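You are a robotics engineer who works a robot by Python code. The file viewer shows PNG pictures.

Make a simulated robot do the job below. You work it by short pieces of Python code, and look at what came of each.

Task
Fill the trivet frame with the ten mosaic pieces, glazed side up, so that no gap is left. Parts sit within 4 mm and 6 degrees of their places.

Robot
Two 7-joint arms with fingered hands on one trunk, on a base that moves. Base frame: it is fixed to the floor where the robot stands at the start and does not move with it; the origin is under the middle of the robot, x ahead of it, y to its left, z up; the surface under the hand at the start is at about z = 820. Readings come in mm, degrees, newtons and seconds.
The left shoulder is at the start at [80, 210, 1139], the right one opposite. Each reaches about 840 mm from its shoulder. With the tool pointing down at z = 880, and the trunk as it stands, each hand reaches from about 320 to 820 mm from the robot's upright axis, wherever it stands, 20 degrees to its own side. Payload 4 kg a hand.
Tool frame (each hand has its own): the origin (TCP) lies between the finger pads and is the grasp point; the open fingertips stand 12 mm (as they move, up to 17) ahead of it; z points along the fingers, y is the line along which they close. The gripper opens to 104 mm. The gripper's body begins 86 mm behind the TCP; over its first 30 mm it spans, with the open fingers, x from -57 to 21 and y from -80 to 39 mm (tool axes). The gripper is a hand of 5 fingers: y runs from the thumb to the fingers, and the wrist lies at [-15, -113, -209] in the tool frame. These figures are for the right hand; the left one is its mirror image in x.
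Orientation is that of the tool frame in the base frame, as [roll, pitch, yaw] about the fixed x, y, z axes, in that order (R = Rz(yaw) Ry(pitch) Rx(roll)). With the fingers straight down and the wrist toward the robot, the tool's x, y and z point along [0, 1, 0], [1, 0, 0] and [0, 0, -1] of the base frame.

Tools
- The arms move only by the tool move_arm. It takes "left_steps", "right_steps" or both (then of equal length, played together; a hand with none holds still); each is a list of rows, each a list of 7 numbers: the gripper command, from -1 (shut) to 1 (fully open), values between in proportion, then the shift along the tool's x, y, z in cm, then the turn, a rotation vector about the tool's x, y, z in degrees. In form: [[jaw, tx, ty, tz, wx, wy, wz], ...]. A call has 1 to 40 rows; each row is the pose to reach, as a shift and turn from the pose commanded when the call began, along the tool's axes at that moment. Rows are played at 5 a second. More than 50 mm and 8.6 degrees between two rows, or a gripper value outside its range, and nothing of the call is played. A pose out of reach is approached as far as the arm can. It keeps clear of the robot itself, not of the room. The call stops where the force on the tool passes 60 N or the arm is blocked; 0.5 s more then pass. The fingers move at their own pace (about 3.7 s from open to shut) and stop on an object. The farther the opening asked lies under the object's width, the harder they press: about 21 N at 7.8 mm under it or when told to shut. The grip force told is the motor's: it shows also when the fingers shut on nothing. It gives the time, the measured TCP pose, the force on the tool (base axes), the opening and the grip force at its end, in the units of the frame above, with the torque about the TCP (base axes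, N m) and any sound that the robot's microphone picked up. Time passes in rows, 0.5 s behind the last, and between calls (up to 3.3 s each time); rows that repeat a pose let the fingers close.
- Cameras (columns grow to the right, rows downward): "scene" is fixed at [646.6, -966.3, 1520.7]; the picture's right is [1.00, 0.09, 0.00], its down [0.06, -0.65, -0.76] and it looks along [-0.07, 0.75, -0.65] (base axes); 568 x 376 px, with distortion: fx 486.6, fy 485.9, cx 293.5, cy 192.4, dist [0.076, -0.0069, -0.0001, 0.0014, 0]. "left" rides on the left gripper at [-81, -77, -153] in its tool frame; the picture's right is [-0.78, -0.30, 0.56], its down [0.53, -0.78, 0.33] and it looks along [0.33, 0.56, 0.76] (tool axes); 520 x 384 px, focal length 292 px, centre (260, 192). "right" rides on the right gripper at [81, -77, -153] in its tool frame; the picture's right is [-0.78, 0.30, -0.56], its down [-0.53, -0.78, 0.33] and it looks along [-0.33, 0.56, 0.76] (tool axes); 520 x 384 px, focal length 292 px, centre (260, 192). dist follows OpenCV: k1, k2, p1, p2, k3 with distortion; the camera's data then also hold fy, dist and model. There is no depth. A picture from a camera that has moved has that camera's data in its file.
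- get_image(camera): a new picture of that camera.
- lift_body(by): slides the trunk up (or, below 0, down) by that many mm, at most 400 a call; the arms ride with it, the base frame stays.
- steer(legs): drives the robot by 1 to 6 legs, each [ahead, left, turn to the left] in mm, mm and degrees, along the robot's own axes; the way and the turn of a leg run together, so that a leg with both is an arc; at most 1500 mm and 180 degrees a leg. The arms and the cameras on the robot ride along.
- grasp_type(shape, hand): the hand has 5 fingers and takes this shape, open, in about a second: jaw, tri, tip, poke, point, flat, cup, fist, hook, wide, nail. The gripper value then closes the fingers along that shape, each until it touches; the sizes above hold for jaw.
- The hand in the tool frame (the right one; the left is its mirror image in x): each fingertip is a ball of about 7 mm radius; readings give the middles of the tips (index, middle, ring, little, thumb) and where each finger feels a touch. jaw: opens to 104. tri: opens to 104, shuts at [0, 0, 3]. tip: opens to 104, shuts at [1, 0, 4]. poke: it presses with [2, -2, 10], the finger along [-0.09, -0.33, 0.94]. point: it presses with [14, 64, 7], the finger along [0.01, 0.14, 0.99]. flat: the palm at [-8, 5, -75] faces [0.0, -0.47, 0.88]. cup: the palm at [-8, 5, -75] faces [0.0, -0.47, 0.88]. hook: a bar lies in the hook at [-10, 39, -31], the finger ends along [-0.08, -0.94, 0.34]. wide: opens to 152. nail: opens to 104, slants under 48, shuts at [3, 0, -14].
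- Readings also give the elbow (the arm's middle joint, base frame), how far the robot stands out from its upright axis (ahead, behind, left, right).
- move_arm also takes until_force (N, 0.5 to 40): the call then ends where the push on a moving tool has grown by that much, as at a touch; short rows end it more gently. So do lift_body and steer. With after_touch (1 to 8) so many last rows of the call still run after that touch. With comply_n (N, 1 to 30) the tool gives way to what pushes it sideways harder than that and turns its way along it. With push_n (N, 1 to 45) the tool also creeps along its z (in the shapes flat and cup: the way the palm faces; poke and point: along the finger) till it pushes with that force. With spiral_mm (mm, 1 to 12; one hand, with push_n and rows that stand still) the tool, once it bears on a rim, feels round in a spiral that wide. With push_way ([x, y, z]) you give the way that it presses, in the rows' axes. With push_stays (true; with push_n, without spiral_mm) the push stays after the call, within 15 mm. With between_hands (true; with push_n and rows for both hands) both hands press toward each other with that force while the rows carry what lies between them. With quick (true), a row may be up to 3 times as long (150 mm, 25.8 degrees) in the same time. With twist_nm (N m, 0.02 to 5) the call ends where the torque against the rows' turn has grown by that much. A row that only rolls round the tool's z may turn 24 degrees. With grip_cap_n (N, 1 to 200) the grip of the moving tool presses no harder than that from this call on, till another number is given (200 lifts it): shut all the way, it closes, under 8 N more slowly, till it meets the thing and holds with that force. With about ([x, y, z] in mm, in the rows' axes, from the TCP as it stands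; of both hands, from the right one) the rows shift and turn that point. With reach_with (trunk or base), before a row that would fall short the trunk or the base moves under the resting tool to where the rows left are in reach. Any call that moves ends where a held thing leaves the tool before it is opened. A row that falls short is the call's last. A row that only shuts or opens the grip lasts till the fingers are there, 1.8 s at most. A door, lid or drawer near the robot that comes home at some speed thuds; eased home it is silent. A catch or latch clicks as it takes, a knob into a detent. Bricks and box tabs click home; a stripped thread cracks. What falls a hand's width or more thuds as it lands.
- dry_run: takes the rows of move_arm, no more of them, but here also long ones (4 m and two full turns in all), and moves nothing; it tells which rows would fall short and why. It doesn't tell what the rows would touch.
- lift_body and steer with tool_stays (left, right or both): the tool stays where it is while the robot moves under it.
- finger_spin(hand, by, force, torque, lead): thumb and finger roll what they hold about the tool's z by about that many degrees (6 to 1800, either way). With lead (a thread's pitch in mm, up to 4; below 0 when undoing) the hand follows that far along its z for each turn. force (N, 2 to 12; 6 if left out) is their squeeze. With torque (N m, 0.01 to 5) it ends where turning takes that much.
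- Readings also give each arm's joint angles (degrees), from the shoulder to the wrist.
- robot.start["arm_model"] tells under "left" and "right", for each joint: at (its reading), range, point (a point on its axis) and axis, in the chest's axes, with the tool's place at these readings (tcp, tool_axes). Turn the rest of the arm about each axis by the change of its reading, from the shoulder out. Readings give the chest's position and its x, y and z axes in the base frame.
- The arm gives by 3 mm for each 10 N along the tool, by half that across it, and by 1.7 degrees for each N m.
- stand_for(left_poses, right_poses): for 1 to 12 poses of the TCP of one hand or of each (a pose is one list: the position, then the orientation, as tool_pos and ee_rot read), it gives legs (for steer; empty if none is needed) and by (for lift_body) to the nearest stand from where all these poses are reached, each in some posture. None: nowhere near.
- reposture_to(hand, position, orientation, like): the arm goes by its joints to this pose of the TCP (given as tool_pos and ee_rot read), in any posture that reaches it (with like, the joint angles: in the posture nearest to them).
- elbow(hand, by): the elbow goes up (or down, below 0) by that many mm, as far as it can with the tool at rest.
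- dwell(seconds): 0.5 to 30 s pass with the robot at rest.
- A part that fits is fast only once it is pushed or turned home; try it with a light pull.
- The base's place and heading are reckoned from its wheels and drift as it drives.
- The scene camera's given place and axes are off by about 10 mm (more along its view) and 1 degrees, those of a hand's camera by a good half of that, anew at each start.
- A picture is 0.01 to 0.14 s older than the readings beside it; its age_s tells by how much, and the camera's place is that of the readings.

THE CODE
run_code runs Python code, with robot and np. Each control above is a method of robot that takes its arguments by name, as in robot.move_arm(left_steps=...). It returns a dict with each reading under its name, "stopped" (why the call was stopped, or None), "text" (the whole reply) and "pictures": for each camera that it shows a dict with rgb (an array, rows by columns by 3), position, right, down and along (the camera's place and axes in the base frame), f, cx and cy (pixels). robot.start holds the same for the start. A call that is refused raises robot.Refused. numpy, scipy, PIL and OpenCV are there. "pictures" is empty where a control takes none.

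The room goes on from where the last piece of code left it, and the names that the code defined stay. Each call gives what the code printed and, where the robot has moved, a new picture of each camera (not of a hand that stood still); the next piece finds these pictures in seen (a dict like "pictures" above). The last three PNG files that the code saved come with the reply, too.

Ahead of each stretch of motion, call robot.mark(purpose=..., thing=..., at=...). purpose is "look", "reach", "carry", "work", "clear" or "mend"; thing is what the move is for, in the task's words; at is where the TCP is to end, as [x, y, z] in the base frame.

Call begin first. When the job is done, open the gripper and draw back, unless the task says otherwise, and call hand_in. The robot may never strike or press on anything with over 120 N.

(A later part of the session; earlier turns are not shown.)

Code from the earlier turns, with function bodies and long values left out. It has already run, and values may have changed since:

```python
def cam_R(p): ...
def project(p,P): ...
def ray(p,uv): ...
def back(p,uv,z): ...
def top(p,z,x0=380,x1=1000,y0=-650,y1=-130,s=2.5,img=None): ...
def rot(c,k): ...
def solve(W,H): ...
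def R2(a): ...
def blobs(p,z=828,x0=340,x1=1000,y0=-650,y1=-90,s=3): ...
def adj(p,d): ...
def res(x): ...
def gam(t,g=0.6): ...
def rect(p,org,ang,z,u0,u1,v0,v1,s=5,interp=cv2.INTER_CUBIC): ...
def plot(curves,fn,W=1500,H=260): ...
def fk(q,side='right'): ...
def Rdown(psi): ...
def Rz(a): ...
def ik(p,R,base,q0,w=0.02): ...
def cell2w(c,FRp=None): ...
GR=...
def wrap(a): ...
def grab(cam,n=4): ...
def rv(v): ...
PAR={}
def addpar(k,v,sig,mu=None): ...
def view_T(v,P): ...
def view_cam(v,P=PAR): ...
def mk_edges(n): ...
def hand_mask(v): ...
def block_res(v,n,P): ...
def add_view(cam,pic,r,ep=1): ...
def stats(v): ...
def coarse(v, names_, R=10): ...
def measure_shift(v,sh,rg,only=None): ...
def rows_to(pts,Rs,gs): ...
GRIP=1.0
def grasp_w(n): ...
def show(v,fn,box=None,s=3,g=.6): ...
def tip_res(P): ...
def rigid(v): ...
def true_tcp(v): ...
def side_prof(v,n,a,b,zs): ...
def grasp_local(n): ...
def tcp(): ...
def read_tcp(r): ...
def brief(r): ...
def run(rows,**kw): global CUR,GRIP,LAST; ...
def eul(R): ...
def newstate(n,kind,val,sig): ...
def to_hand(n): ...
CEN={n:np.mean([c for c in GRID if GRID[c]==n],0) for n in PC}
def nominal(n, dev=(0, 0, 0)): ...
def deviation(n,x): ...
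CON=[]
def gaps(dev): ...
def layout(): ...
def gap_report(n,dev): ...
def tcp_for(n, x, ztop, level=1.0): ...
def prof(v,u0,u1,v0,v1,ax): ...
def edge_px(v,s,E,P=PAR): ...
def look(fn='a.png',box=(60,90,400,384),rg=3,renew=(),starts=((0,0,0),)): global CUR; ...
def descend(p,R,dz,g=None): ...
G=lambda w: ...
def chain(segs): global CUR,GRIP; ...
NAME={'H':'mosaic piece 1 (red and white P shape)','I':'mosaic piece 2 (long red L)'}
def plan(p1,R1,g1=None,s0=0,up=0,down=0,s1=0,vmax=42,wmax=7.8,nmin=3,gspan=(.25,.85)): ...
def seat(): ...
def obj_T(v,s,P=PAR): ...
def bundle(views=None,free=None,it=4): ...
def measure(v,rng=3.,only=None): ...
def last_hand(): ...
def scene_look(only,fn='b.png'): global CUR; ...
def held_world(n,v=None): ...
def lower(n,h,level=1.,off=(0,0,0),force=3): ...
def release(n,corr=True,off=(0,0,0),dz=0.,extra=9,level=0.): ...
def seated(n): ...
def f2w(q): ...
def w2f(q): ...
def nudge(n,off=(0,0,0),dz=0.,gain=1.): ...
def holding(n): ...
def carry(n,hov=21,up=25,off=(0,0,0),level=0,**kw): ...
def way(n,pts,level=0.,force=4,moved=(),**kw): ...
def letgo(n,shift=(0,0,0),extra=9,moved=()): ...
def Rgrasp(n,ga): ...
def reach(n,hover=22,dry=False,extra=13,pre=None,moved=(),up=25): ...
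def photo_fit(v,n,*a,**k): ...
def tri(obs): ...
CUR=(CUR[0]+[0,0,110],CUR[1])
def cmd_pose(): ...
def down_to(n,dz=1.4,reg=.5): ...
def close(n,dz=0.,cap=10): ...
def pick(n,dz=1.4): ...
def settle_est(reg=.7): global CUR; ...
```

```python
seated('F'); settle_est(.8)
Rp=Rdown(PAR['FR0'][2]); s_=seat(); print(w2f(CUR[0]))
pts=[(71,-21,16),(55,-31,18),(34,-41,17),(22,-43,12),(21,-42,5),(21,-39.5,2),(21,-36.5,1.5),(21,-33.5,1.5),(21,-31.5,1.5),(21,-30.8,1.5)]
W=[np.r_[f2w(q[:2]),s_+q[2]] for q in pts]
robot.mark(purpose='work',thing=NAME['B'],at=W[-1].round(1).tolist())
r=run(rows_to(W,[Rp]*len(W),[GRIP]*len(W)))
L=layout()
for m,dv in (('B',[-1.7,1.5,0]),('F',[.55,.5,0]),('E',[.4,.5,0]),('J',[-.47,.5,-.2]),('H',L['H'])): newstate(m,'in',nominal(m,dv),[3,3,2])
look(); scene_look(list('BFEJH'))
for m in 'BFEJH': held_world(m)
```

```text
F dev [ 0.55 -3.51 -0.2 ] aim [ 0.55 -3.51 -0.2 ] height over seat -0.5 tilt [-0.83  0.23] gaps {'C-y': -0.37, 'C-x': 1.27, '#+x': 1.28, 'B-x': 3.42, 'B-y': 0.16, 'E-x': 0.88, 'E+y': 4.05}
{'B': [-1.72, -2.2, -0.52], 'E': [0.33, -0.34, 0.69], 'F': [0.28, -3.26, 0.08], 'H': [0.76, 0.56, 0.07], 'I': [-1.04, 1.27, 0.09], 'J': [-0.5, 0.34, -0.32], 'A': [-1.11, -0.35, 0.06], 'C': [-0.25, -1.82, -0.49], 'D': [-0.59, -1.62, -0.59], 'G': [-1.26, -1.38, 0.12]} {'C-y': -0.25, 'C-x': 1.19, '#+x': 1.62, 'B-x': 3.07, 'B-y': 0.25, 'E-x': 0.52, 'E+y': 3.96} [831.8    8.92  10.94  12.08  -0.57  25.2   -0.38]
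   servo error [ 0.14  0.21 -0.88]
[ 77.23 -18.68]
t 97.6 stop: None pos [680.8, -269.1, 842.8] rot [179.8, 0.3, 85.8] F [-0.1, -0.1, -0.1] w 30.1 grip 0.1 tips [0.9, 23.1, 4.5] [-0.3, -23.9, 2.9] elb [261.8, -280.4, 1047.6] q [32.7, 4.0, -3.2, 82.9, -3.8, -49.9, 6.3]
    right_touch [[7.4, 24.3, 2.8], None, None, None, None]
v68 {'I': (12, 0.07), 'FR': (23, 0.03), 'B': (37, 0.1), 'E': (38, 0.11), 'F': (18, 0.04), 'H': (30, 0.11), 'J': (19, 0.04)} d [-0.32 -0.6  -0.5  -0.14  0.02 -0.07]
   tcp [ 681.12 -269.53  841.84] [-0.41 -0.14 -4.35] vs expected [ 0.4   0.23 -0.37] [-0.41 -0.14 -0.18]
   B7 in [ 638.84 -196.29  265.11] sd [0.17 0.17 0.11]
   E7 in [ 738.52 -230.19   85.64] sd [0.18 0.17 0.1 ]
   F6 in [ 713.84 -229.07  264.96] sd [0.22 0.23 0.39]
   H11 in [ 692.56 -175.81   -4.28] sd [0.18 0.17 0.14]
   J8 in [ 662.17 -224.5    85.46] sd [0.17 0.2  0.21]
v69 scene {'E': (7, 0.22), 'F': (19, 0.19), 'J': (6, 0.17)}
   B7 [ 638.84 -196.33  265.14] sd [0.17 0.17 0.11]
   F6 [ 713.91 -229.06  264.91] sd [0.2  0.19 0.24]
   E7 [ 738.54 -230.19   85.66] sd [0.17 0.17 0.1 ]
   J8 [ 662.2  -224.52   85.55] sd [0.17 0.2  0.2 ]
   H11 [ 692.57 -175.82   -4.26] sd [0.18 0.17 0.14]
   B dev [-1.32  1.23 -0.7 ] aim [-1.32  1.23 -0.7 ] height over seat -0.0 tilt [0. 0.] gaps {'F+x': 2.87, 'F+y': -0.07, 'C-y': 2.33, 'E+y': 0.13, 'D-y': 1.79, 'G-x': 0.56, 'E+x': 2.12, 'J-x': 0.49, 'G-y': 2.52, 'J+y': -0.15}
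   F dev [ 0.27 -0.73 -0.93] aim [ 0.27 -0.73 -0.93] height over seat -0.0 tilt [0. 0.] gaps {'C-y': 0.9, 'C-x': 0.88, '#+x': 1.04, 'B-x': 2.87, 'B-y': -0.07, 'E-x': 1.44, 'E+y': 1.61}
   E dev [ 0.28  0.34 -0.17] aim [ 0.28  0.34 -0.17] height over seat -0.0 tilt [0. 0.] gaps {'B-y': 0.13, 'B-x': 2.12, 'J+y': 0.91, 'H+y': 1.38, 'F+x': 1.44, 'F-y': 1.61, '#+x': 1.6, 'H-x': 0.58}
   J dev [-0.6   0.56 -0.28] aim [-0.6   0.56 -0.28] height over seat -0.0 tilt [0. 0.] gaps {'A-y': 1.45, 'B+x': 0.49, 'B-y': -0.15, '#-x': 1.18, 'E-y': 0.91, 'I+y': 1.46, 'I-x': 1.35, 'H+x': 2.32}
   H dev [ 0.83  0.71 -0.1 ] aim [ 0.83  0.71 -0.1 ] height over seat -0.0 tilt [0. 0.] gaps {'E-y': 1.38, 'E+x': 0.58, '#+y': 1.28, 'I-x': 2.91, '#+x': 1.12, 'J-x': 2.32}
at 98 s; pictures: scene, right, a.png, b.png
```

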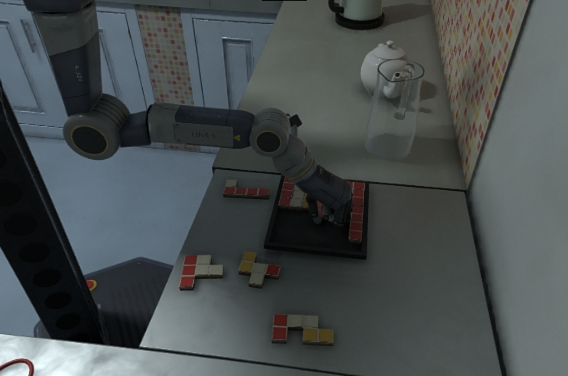

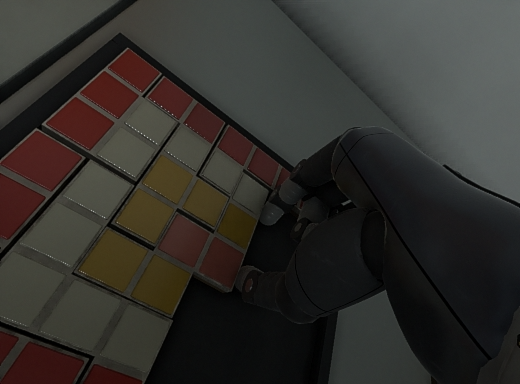

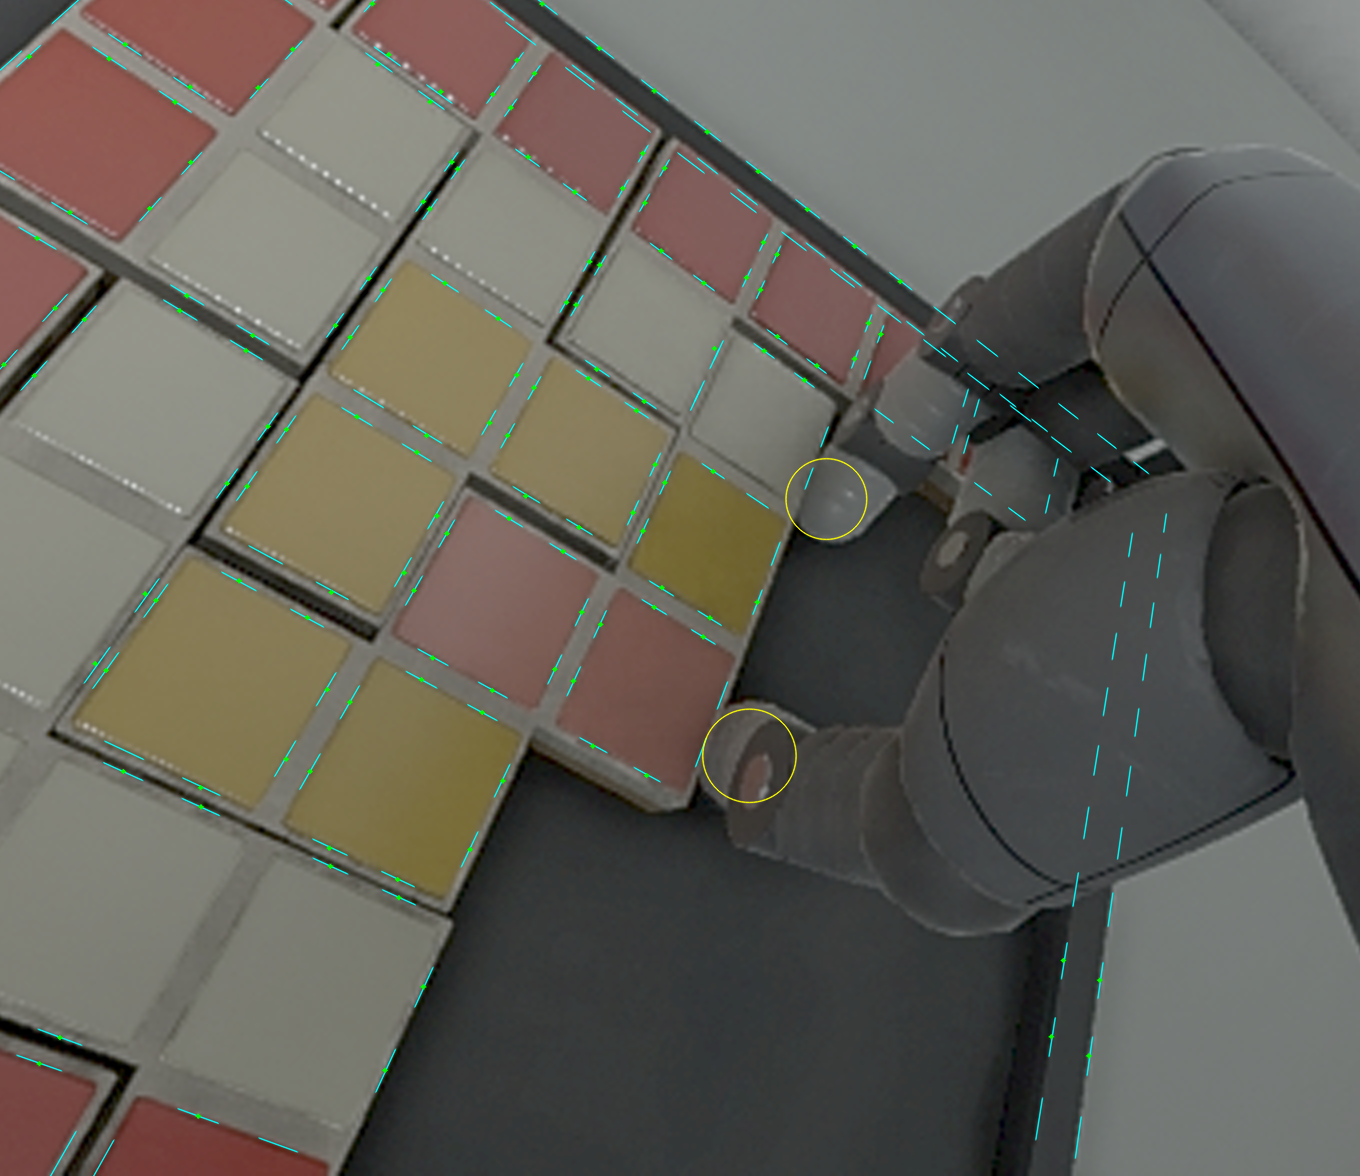

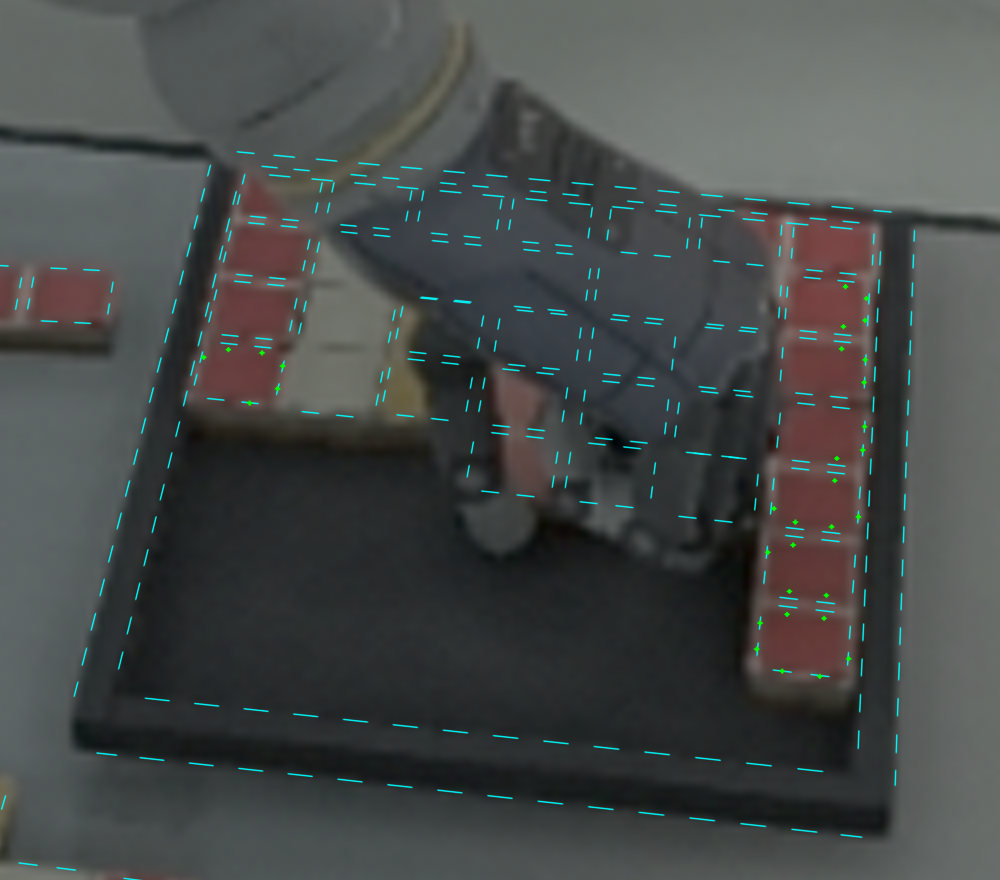

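```python
settle_est(.3); print(w2f(CUR[0])); Rp=Rdown(PAR['FR0'][2]+1.3)
pts=[(21.6,-29.7,1.4),(22.2,-29.5,1.4),(25,-35,1.4),(29.5,-41,1.4),(31.8,-42,1.4),(32.6,-42,1.4)]
W=[np.r_[f2w(q[:2]),seat()+q[2]] for q in pts]
robot.mark(purpose='work',thing=NAME['F'],at=W[-1].round(1).tolist())
r=run(rows_to(W,[Rp]*len(W),[GRIP]*len(W)),until_force=4)
L=layout()
for m,dv in (('B',[-1,2,0]),('F',[1,1,0]),('E',[.4,1,0]),('J',[-.6,1,-.2]),('H',L['H']),('I',L['I'])): newstate(m,'in',nominal(m,dv),[3,3,2] if m not in 'HI' else [.5,.5,.3])
look(); scene_look(list('BFEJHI'))
for m in 'BFEJHI': held_world(m)
```

```text
servo error [ 0.23  0.33 -0.28]
[ 21.35 -30.69]
t 99.3 stop: None pos [690.4, -281.5, 843.5] rot [-179.9, -0.1, 87.2] F [-1.0, -0.3, -1.0] w 29.6 grip 0.1 tips [0.3, 22.8, 5.4] [-0.3, -23.9, 2.9] elb [273.6, -279.2, 1049.9] q [34.4, 6.0, -1.9, 81.1, -0.2, -50.1, 0.8]
v70 {'FR': (21, 0.01), 'B': (43, 0.12), 'E': (33, 0.14), 'F': (19, 0.07), 'H': (32, 0.07), 'I': (4, 0.02), 'J': (14, 0.06)} d [-0.14 -0.14  0.38  0.    0.01  0.  ]
   tcp [ 690.47 -281.02  842.67] [ 0.15  0.17 -2.87] vs expected [-1.    0.74  0.54] [ 0.15  0.17 -0.01]
   B8 in [ 638.09 -196.    266.41] sd [0.19 0.21 0.12]
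   E8 in [ 738.77 -229.34   85.4 ] sd [0.2  0.17 0.11]
   F7 in [ 714.04 -226.75  264.71] sd [0.21 0.22 0.35]
   H12 in [ 692.62 -175.89   -4.19] sd [0.18 0.16 0.13]
   I7 in [ 592.14 -143.03  265.89] sd [0.22 0.26 0.15]
   J9 in [ 662.24 -224.01   85.81] sd [0.23 0.23 0.25]
v71 scene {'F': (9, 0.17), 'I': (4, 0.17), 'J': (6, 0.08)}
   B8 [ 638.07 -196.04  266.42] sd [0.19 0.21 0.12]
   F7 [ 714.04 -226.77  264.7 ] sd [0.2  0.19 0.23]
   E8 [ 738.74 -229.36   85.42] sd [0.19 0.17 0.11]
   J9 [ 662.25 -224.05   85.87] sd [0.2  0.22 0.23]
   H12 [ 692.62 -175.91   -4.18] sd [0.17 0.16 0.13]
   I7 [ 592.12 -143.05  265.88] sd [0.22 0.26 0.15]
   B dev [-1.34  2.07  0.59] aim [-1.34  2.07  0.59] height over seat 0.0 tilt [0. 0.] gaps {'F+x': 2.08, 'F+y': -0.0, 'C-y': 3.68, 'E+y': -0.01, 'D-y': 2.88, 'G-x': 0.92, 'E+x': 2.63, 'J-x': 0.01, 'G-y': 2.78, 'J+y': -0.05}
   F dev [ 0.11  1.45 -1.14] aim [ 0.11  1.45 -1.14] height over seat 0.0 tilt [0. 0.] gaps {'C-y': 2.22, 'C-x': 0.68, '#+x': 1.05, 'B-x': 2.08, 'B-y': -0.0, 'E-x': 1.28, 'E+y': 0.31}
   E dev [ 0.52  1.3  -0.41] aim [ 0.52  1.3  -0.41] height over seat 0.0 tilt [0. 0.] gaps {'B-y': -0.01, 'B-x': 2.63, 'J+y': 0.16, 'H+y': 0.17, 'F+x': 1.28, 'F-y': 0.31, '#+x': 1.21, 'H-x': 0.83}
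   J dev [-0.75  0.76  0.04] aim [-0.75  0.76  0.04] height over seat 0.0 tilt [0. 0.] gaps {'A-y': 1.57, 'B+x': 0.01, 'B-y': -0.05, '#-x': 1.26, 'E-y': 0.16, 'I+y': 1.21, 'I-x': 1.24, 'H+x': 2.68}
   H dev [ 0.86  0.61 -0.01] aim [ 0.86  0.61 -0.01] height over seat 0.0 tilt [0. 0.] gaps {'E-y': 0.17, 'E+x': 0.83, '#+y': 1.44, 'I-x': 2.87, '#+x': 1.14, 'J-x': 2.68}
   I dev [-0.95  0.9   0.05] aim [-0.95  0.9   0.05] height over seat 0.0 tilt [0. 0.] gaps {'#+y': 1.1, '#-x': 1.03, 'J-y': 1.21, 'J+x': 1.24, 'H+x': 2.87}
at 99 s; pictures: scene, right, a.png, b.png
```

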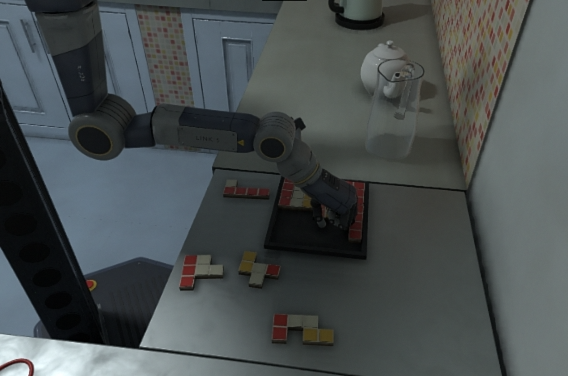

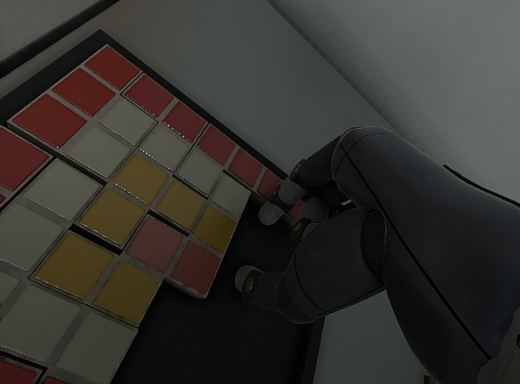

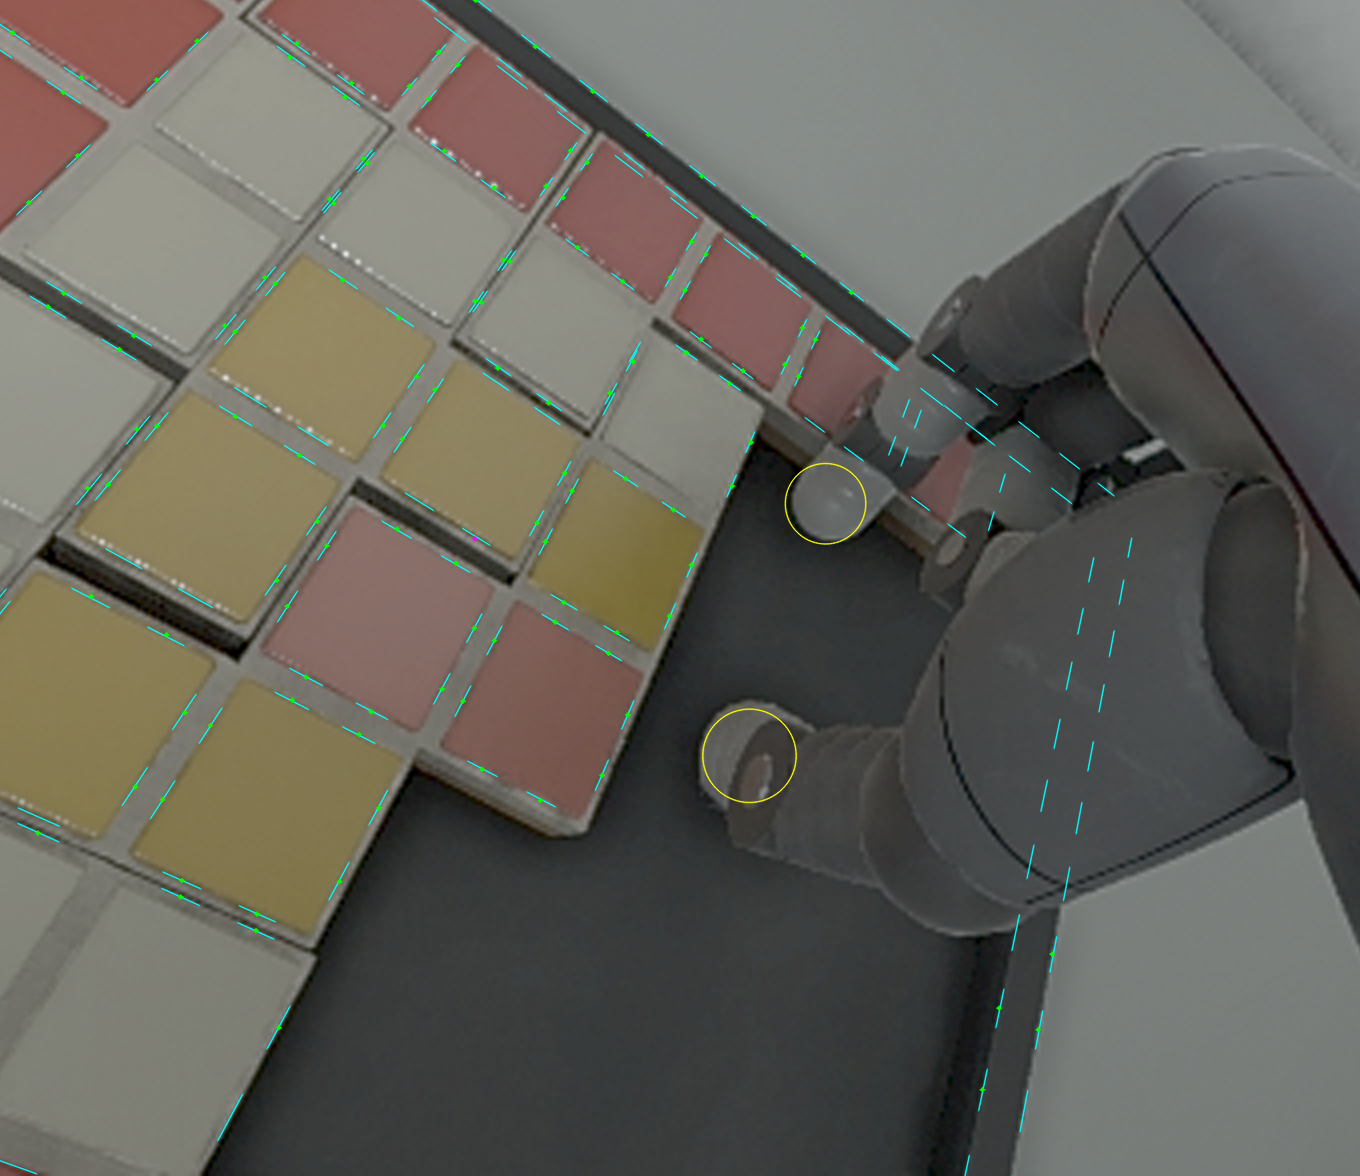

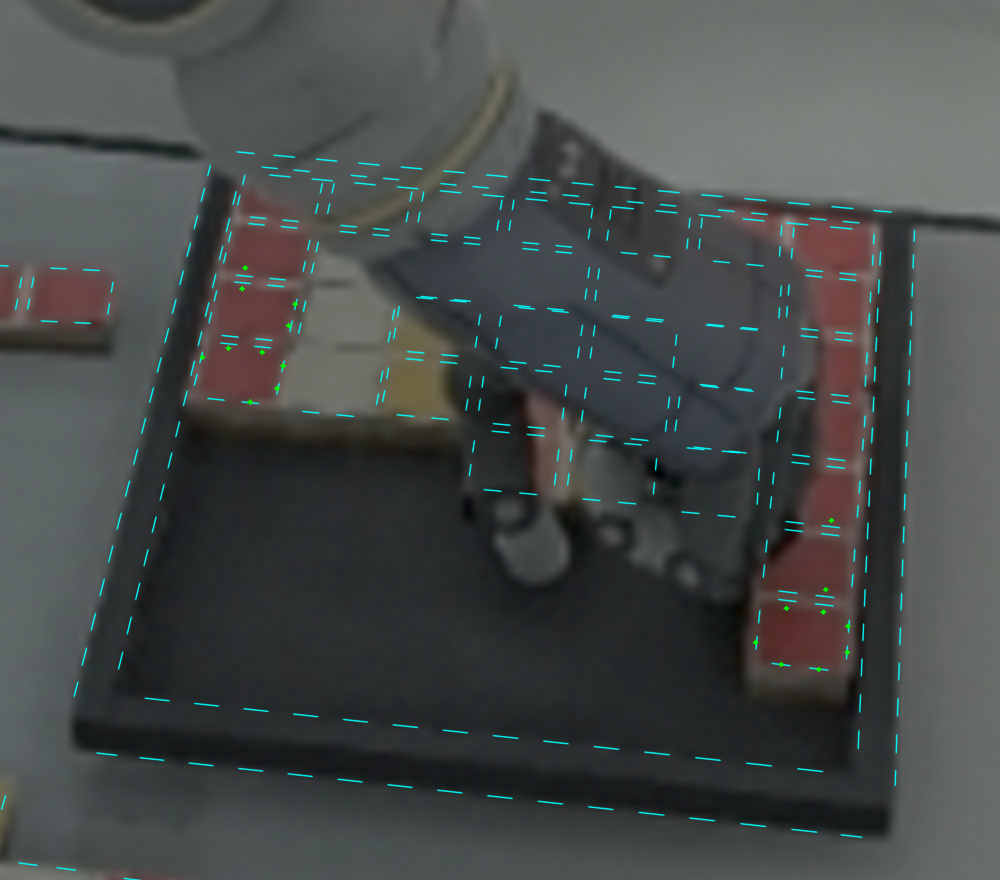

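```python
c,R=CUR; u=np.r_[R2(PAR['FR0'][2])@[1,0],0]
r=run(rows_to([c+u*d-[0,0,.4] for d in (1.3,2.5,3.5,4.2)],[R]*4,[GRIP]*4),until_force=3)
newstate('F','in',nominal('F',[1,1.4,0]),[3,3,2])
look(); scene_look(['F']); x=held_world('F')
```

```text
t 101.4 stop: stopped in row 4 (right hand): the force on the tool changed by as much as was asked; the commanded pose now lies on the row's line, as far along as the tool got pos [692.7, -281.2, 843.3] rot [-179.9, -0.1, 87.2] F [-3.5, 1.6, 1.7] w 32.0 grip 0.0 tips [0.5, 20.7, 3.3] [-0.3, -23.9, 2.9] elb [278.7, -276.5, 1050.2] q [34.4, 6.8, -1.9, 80.0, 0.0, -49.8, 0.6]
    right_touch [[-0.4, 29.7, 3.4], None, None, None, None]
    stopped in row 4 (right hand) the force on the tool changed by as much as was asked; the commanded pose now lies on the row's line, as far along as the tool got
   (pose from reading)
v72 {'B': (40, 0.11), 'E': (36, 0.11), 'H': (32, 0.09), 'I': (3, 0.01), 'J': (13, 0.04), 'FR': (20, 0.01), 'F': (19, 0.05)} d [ 0.62 -0.19 -0.57 -0.   -0.07  0.01]
   tcp [ 694.03 -281.38  841.59] [ 0.15  0.13 -2.81] vs expected [ 1.33 -0.18 -1.71] [ 0.05  0.03 -0.01]
   F8 in [ 714.34 -227.08  265.75] sd [0.2  0.21 0.34]
v73 scene {'F': (12, 0.08)}
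   F8 [ 714.33 -227.14  265.88] sd [0.19 0.18 0.2 ]
   F dev [1.07 1.52 0.05] aim [1.07 1.52 0.05] height over seat 0.0 tilt [0. 0.] gaps {'C-y': 2.34, 'C-x': 1.57, '#+x': 0.89, 'B-x': 3.24, 'B-y': -0.0, 'E-x': 1.72, 'E+y': 0.51}
at 101 s; pictures: scene, right, a.png, b.png
```

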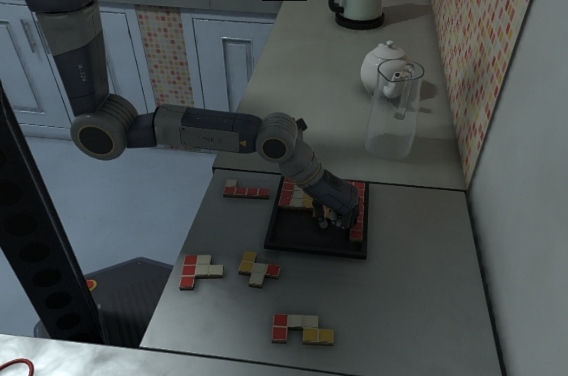

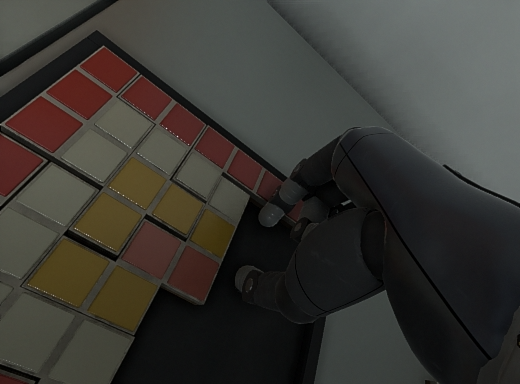

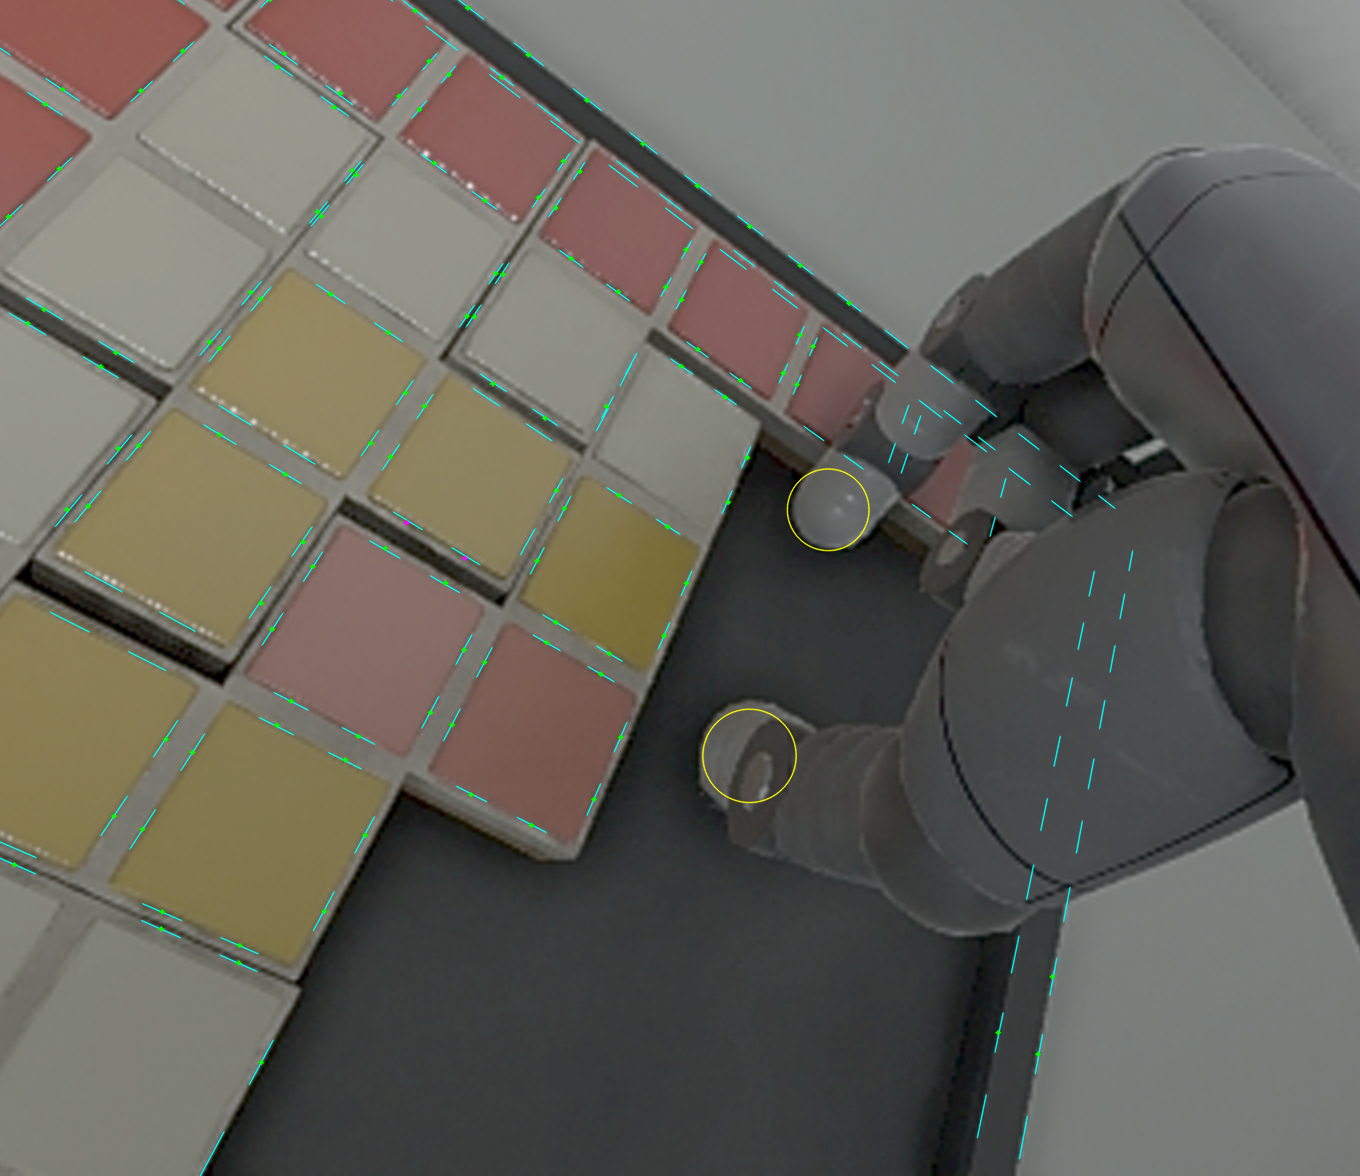

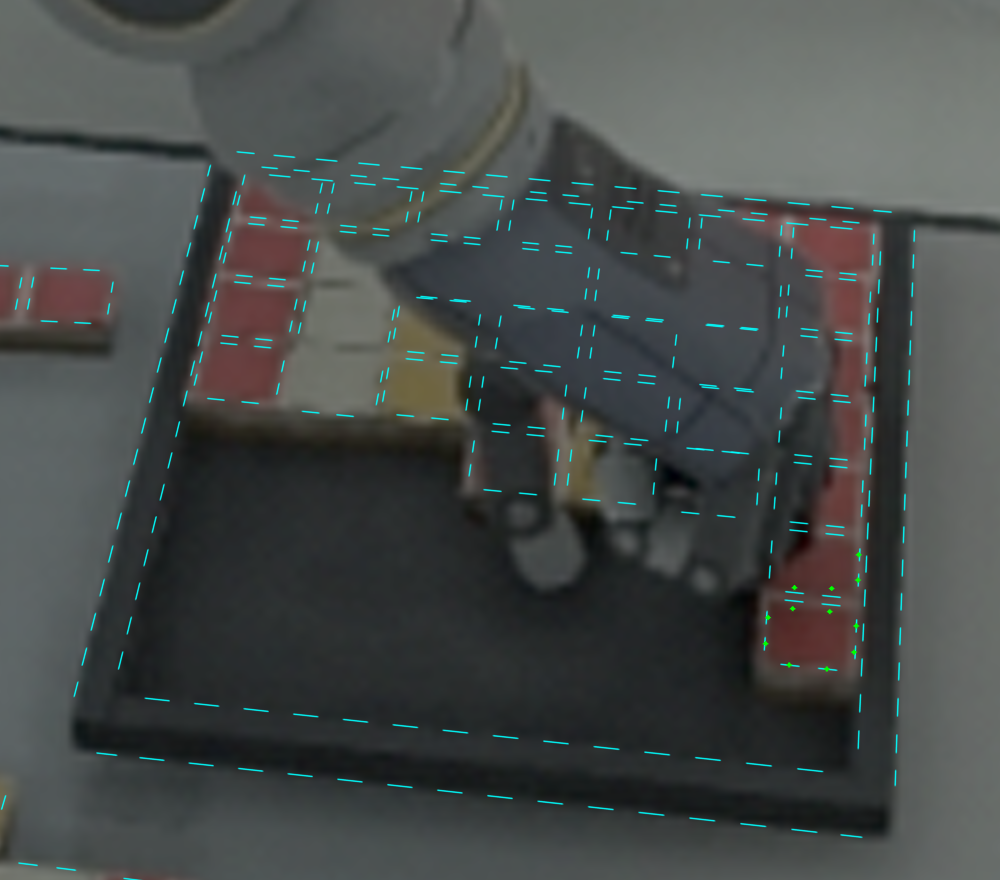

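```python
def gaps(dev):
    p=PAR['geo'][5]; sh=p/2-PAR['geo'][3]
    def mv(n,q,d): e=dev[n]; r=(q-CEN[n])*p; return e[0]*d[0]+e[1]*d[1]+np.radians(e[2])*(-r[1]*d[0]+r[0]*d[1])
    return np.array([sh+.55-mv(n,q,d) if m=='#' else 2*sh-mv(n,q,d)+mv(m,q,d) for n,m,d,q in CON])
GR['G']=((1,1.18),0,1); settle_est(1.)
ok=reach('G',pre=[(-5,0,2)])
```

```text
servo error [-1.08  0.82  0.4 ]
16 [ 632.33 -504.6 ] -89.02856539680037 every row is in reach
t 105.1 stop: None pos [631.2, -504.5, 854.9] rot [-180.0, -0.2, 1.1] F [-0.4, -0.4, 0.1] w 35.7 grip 0.1 tips [-0.5, 25.1, 3.7] [0.6, -27.0, 2.8] elb [328.6, -284.1, 1054.6] q [39.9, 16.8, 11.4, 71.4, -38.4, -75.2, 73.8]
v74 {'G': (27, 0.06)} d [-0.54  0.18 -0.45  0.04  0.02 -0.02]
   tcp [ 630.95 -505.05  853.97] [  0.17   0.1  -88.99] vs expected [-1.38 -0.46 -1.14] [0.17 0.1  0.04]
(array([ 632.39, -504.62]), np.float64(-89.0147695019395), 1)
at 105 s; pictures: scene, right, a.png
```

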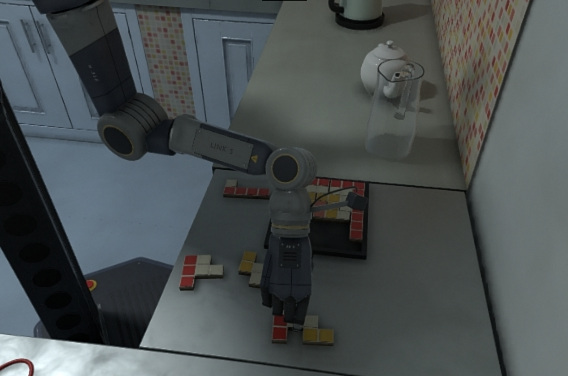

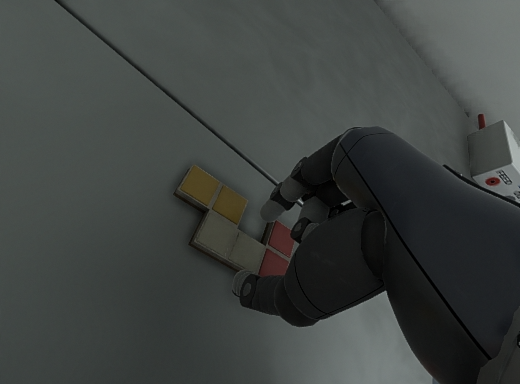

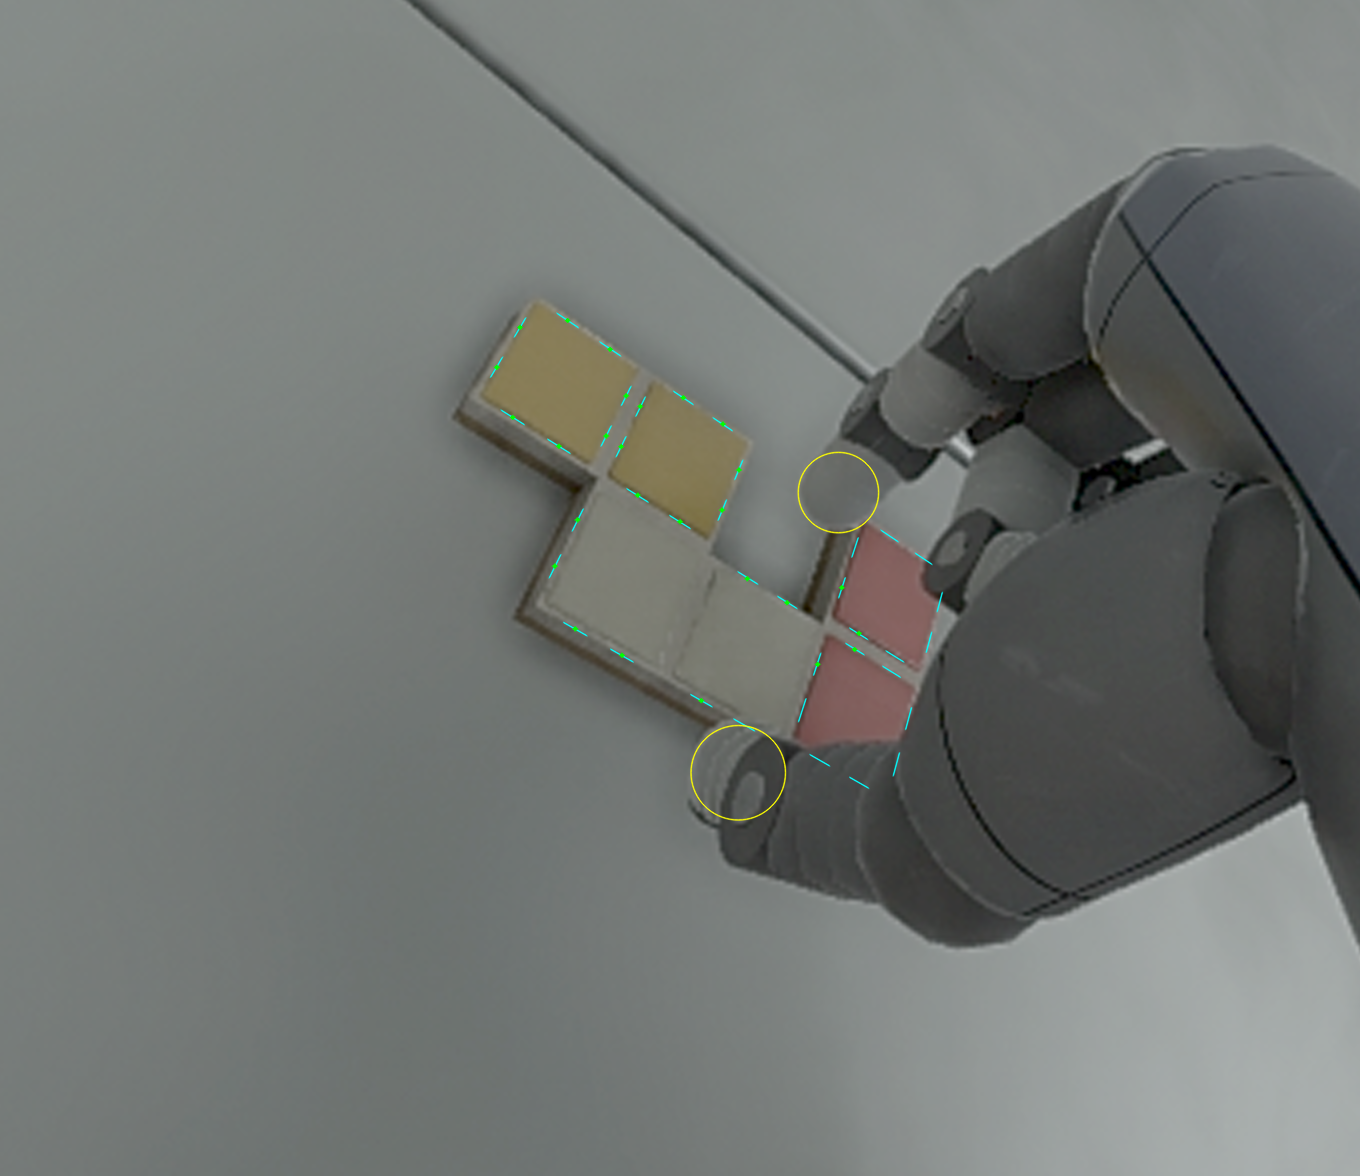

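```python
def pick1(n,dz=.8,cap=10):
    settle_est(.6); gp,ga,gw=grasp_w(n); p=np.r_[gp+R2(ga)@[.8 if gw>1 else .3,0],PAR['geo'][0]+dz]; R=Rgrasp(n,ga); h=CUR[0][2]-p[2]
    rows=descend(p,R,[h*.75,h*.35,h*.08,0]); rows+=[[-1]+rows[-1][1:]]
    run(rows,grip_cap_n=cap); s=to_hand(n); print('   expected',PAR[s]); look(); print('   dz',CUR[0][2]-PAR['geo'][0])
pick1('G')
if holding('G'):
    settle_est(1.); x=carry('G',hov=20,off=np.array([-3,.7,0])-layout()['G'])
```

```text
servo error [-1.37 -0.72 -0.48]
t 107.7 stop: None pos [633.0, -506.3, 834.1] rot [-179.8, 0.0, 1.2] F [0.4, -0.7, 0.2] w 19.9 grip 9.9 tips [-0.7, 14.9, 4.3] [-0.5, -19.5, 2.0] elb [330.6, -285.2, 1056.9] q [40.1, 17.2, 11.5, 66.8, -39.3, -71.7, 76.3]
    right_touch [[-0.2, 10.3, 3.8], None, None, None, [0.1, -12.7, 2.7]]
   expected [ 24.9  -29.74  90.    -0.8    0.     0.  ]
v75 {'G': (18, 0.03)} d [ 0.  0.  0.  0.  0. -0.]
   tcp [ 632.97 -505.69  832.52] [  0.1    0.17 -88.82] vs expected [ 0.58 -0.77 -0.1 ] [0.1  0.17 0.19]
   G1 hand [ 23.91 -30.16  90.62  -0.21  -0.07   0.33] sd [0.57 0.26 0.46 0.83 0.74 0.67]
   dz 0.7155254273446872
   servo error [-0.49 -1.15 -0.91]
15 [ 606.22 -290.64  860.88] [ 0.    0.   -4.78] every row is in reach
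t 111.1 stop: None pos [605.5, -290.0, 860.7] rot [-179.7, 0.5, 85.1] F [0.5, -0.2, -1.2] w 19.6 grip 9.7 tips [-0.7, 14.9, 4.3] [0.3, -18.9, 3.5] elb [190.8, -279.3, 1058.0] q [27.8, -10.1, 5.3, 98.8, -1.1, -51.9, 2.6]
    right_touch [[-0.4, 11.0, 4.1], None, None, None, [0.8, -13.2, 2.8]]
v76 {'A': (3, 0.16), 'B': (35, 0.08), 'D': (11, 0.13), 'E': (37, 0.1), 'F': (28, 0.06), 'H': (28, 0.15), 'I': (36, 0.1), 'J': (30, 0.04), 'FR': (32, 0.02), 'G': (16, 0.03)} d [ 0.06  0.58 -0.32 -0.03  0.01  0.  ]
   tcp [ 605.83 -289.12  859.6 ] [-0.43  0.25 -4.91] vs expected [-0.39  1.52 -1.28] [-0.43  0.25 -0.13]
   G2 hand [ 23.59 -30.23  90.1   -0.09  -0.55   0.94] sd [0.58 0.28 0.58 0.86 0.89 0.73]
v77 scene {'G': (13, 0.07)}
   G2 [ 23.68 -30.21  90.27  -0.42  -0.15   0.93] sd [0.26 0.24 0.5  0.51 0.77 0.56]
   G dev [-3.52  2.21 -0.49] aim [-0.18  0.63  0.73] height over seat 18.51 tilt [-0.56  1.19] gaps {'A-x': -3.03, 'A+y': -0.73, '#-y': 3.08, 'D+x': 4.12, 'D-y': 2.15, 'D+y': -0.39, 'B+x': 2.82, 'B+y': 0.65}
at 111 s; pictures: scene, right, a.png, b.png
```

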